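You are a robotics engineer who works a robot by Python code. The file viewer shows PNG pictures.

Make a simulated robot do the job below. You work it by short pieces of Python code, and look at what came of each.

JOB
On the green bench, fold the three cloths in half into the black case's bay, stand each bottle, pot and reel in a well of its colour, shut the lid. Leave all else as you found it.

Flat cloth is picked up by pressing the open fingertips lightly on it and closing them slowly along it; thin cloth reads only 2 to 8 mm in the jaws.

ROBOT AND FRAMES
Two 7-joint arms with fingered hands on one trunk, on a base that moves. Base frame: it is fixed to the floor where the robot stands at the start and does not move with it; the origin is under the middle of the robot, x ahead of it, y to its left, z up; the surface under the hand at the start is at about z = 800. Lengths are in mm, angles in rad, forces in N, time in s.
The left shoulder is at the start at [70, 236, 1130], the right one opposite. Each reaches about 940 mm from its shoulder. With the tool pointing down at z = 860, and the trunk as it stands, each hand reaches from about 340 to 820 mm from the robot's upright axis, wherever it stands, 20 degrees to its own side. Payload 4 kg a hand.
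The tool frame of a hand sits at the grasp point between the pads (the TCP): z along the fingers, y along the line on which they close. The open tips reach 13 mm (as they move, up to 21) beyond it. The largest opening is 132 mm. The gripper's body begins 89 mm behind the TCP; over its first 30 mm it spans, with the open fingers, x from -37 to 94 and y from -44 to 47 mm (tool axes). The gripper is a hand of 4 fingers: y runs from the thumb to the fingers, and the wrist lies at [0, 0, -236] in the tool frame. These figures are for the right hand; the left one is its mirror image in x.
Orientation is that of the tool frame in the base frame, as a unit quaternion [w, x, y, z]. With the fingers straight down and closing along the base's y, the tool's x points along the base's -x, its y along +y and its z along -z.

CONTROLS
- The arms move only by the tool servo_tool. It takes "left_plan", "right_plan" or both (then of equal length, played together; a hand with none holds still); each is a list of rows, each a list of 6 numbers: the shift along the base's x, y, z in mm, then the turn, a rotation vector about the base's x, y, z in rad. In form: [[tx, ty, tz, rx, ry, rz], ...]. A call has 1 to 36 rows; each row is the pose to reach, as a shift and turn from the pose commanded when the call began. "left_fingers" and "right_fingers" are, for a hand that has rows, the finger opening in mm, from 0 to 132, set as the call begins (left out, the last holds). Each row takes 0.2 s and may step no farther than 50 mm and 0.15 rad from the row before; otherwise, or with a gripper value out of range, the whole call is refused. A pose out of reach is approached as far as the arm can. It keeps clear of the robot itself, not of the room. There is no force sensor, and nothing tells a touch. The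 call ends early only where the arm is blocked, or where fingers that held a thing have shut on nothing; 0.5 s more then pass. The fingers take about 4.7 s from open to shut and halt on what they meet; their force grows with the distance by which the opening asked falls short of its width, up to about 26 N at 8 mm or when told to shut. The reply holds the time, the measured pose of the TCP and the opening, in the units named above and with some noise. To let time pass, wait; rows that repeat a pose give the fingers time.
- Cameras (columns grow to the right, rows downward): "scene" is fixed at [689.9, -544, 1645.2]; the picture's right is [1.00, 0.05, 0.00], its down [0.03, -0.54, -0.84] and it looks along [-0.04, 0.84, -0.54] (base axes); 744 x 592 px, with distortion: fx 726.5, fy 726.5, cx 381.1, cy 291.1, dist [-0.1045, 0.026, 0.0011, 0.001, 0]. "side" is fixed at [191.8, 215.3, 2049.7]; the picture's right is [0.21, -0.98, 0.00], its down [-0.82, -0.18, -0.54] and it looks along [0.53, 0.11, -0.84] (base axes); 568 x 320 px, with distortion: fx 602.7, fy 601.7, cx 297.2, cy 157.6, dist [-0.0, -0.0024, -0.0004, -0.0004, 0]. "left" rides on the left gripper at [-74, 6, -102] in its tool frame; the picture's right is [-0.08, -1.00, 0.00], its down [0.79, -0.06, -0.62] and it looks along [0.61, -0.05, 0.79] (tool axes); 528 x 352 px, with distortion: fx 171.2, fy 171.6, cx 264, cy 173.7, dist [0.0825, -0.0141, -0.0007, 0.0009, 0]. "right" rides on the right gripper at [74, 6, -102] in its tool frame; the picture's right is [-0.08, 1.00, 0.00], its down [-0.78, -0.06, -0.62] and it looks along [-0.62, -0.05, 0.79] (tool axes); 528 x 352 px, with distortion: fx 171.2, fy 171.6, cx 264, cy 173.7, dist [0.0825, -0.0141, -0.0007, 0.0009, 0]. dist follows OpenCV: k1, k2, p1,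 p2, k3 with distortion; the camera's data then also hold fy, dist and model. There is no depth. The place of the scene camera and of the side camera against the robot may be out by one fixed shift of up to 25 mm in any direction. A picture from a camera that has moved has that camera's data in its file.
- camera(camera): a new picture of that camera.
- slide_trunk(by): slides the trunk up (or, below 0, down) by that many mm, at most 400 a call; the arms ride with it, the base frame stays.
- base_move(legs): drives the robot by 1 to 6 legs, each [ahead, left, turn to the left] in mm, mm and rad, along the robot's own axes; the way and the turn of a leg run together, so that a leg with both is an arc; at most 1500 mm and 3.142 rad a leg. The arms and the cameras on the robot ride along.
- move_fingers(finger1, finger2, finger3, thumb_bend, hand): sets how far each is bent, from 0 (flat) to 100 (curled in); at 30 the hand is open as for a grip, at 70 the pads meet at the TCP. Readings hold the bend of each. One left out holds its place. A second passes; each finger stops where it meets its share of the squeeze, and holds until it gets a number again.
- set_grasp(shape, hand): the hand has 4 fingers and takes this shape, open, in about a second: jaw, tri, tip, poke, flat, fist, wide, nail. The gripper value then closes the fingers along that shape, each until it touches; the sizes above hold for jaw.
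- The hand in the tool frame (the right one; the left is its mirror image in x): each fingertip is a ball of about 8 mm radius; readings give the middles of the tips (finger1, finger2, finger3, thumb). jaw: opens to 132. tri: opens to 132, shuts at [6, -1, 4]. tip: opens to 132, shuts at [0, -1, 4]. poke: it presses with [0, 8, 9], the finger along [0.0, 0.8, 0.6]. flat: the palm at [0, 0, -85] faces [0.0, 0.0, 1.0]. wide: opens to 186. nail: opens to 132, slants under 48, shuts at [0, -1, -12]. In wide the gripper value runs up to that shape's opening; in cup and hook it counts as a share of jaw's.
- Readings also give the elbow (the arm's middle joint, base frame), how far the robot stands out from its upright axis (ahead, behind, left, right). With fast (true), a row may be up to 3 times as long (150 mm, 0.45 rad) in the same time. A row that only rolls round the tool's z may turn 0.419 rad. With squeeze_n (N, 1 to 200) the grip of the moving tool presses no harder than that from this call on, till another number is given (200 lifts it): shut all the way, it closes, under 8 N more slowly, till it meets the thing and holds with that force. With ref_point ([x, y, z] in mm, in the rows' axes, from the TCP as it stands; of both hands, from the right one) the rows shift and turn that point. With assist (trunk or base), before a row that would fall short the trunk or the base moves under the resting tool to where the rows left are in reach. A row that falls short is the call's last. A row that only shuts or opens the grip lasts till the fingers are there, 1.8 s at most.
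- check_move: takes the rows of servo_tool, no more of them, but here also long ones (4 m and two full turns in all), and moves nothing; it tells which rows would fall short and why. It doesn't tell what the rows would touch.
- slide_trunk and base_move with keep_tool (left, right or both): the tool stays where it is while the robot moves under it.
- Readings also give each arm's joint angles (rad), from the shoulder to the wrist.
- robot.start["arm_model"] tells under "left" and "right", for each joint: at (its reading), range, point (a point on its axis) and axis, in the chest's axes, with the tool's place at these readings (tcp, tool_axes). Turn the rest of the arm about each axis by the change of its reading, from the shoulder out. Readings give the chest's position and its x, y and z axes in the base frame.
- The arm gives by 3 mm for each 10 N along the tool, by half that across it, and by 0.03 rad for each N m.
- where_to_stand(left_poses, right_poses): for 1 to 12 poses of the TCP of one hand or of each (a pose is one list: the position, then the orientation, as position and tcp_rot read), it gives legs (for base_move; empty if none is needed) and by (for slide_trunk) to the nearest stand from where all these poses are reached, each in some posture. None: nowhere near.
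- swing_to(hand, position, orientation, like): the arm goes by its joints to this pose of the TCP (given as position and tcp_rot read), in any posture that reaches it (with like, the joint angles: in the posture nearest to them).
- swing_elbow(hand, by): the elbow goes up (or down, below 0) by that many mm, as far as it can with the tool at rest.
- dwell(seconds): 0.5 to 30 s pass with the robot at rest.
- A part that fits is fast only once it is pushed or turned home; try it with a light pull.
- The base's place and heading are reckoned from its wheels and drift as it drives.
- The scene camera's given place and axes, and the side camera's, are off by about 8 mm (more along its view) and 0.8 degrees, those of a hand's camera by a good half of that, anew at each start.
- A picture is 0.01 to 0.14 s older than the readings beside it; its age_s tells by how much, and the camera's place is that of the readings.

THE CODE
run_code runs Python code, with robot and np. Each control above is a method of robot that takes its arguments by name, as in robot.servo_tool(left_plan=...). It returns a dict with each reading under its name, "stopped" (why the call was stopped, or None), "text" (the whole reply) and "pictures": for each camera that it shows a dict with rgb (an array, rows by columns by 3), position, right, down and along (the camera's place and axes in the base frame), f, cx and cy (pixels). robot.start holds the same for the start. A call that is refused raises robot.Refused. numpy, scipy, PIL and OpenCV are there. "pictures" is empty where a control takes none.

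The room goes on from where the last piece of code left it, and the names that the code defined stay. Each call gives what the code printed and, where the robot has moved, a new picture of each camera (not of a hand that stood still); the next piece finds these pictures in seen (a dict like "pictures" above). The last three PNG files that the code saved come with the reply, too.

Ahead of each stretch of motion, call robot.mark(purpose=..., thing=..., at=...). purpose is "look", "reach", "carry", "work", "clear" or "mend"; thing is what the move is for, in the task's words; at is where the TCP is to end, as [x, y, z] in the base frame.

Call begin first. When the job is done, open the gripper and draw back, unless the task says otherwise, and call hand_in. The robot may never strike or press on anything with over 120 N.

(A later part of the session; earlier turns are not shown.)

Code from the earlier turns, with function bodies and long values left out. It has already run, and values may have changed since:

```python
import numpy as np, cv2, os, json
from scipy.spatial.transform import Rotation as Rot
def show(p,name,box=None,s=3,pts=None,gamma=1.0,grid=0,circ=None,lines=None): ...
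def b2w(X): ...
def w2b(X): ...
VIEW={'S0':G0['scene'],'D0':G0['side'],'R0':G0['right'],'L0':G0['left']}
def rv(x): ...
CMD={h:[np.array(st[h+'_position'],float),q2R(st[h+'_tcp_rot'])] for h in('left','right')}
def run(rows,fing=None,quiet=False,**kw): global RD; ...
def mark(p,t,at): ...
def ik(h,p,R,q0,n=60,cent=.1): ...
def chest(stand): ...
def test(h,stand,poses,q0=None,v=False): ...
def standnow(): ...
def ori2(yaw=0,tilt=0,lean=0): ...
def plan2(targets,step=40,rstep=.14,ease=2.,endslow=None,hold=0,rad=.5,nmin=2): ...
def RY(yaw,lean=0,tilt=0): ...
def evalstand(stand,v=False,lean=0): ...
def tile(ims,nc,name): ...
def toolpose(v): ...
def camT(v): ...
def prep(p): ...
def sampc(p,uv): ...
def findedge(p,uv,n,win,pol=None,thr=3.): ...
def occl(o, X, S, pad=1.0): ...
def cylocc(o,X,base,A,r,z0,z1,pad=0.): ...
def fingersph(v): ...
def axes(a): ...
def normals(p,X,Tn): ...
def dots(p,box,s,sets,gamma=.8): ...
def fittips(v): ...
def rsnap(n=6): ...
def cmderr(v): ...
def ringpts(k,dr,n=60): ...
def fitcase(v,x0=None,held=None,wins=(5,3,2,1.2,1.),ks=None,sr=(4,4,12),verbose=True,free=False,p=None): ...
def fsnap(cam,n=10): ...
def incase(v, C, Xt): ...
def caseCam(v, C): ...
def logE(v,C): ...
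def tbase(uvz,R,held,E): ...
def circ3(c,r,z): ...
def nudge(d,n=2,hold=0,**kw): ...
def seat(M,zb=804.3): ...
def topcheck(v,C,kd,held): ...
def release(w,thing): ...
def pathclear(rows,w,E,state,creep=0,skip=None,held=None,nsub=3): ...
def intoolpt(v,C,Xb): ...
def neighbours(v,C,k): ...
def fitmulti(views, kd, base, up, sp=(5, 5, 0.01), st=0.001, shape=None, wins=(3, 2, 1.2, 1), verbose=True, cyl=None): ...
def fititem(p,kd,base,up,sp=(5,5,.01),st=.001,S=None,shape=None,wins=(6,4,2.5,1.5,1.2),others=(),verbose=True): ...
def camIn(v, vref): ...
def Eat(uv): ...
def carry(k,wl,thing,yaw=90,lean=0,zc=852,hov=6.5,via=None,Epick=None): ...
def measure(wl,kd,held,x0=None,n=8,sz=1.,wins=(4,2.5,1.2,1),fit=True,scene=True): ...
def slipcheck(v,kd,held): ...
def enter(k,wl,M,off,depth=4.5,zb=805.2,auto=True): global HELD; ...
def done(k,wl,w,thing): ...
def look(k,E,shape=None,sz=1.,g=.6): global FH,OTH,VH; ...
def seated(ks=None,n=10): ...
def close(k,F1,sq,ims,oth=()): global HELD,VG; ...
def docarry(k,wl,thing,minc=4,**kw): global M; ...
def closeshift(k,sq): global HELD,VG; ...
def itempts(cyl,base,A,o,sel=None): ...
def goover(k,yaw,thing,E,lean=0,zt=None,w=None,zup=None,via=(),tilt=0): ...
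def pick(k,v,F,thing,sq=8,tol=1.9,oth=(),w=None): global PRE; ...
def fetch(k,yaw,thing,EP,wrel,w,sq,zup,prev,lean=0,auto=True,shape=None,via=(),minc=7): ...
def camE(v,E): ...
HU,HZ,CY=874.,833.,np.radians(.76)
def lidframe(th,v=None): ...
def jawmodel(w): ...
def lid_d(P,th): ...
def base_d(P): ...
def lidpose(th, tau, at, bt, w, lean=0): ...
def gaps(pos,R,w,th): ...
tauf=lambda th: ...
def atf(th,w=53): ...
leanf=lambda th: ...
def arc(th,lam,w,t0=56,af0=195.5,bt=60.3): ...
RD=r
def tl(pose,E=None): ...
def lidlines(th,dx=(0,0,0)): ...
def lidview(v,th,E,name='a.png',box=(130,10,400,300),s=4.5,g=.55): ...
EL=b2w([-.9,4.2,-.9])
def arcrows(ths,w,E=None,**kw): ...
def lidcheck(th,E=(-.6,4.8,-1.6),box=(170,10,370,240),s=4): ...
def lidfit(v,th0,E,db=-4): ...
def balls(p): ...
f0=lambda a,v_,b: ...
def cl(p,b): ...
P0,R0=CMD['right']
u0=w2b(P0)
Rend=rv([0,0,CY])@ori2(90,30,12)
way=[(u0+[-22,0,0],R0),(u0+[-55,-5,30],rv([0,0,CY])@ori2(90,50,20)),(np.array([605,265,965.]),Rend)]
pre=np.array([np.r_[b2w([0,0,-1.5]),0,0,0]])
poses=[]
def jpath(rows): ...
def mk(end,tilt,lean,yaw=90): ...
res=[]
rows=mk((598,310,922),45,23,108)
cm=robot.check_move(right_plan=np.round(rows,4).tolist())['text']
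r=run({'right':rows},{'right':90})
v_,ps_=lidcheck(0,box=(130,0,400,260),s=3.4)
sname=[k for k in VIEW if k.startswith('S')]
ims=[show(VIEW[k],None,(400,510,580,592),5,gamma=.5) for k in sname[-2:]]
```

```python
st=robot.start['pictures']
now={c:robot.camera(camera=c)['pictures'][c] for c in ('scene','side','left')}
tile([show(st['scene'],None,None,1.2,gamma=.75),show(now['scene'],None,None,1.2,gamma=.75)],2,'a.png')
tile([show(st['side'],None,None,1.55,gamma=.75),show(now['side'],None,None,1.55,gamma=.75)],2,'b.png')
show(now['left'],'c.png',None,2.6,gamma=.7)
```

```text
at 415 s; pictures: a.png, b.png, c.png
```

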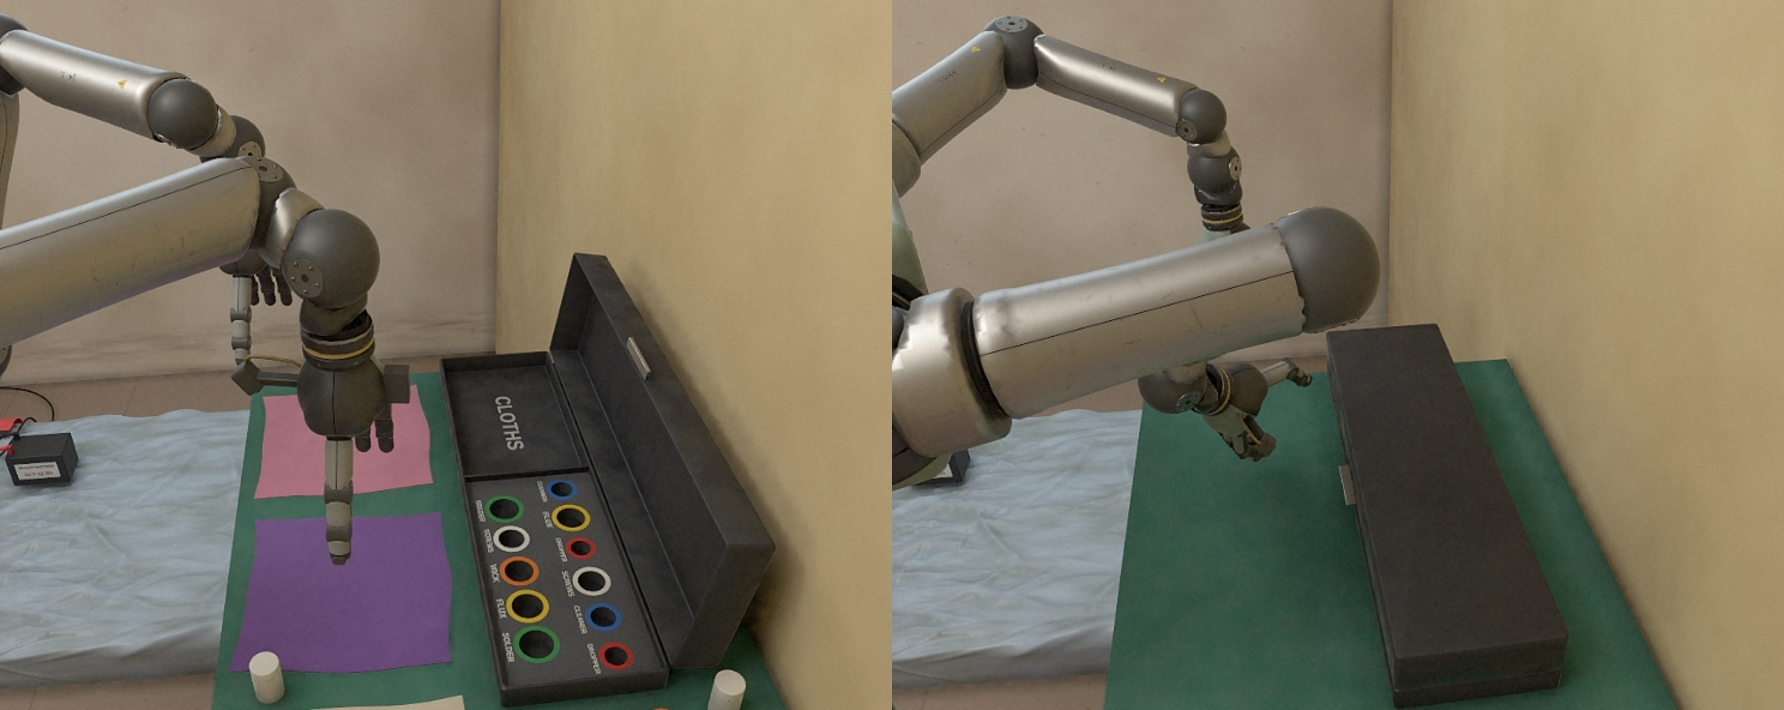

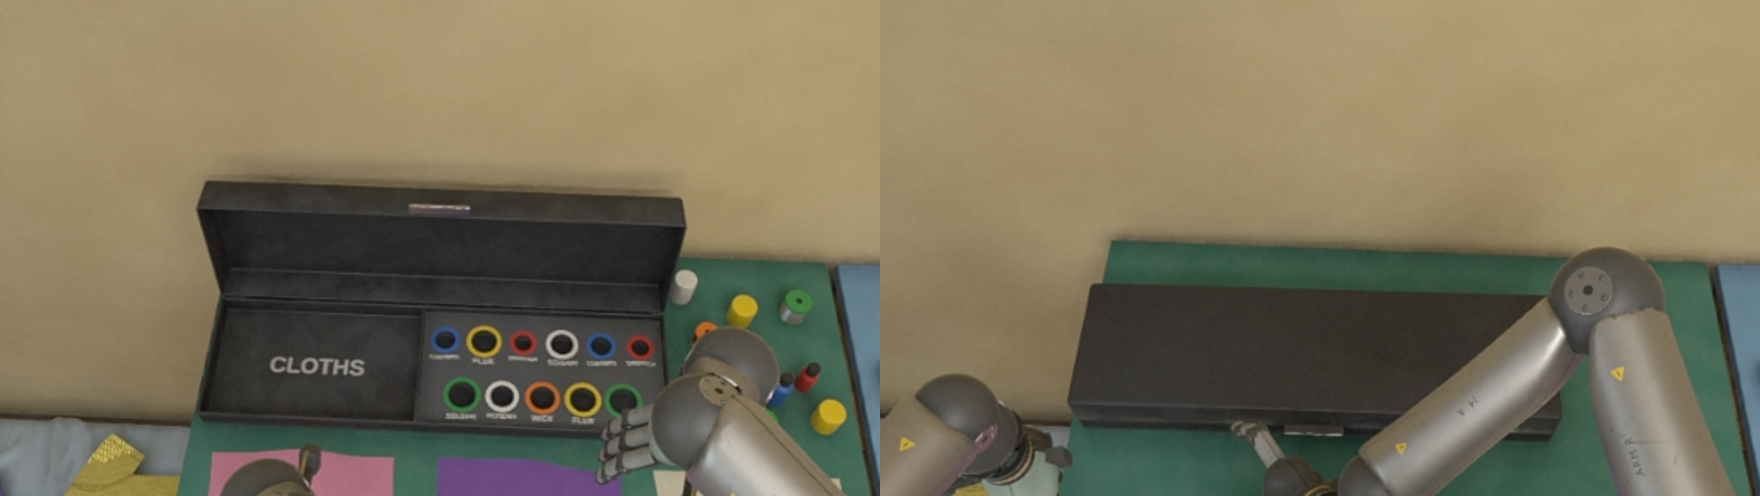

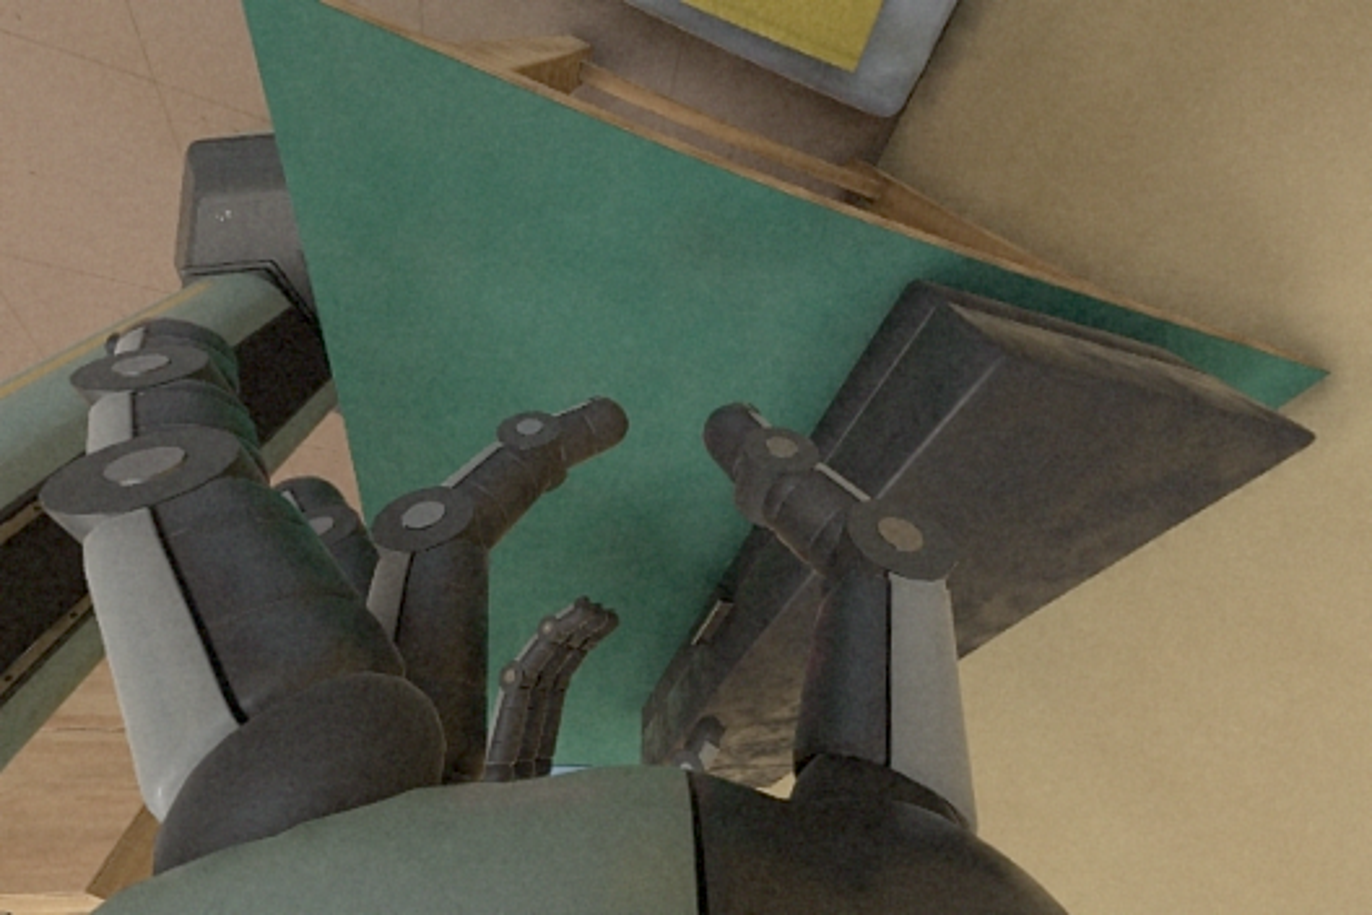

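Request:
hand_in()

```text
Handed in.
```

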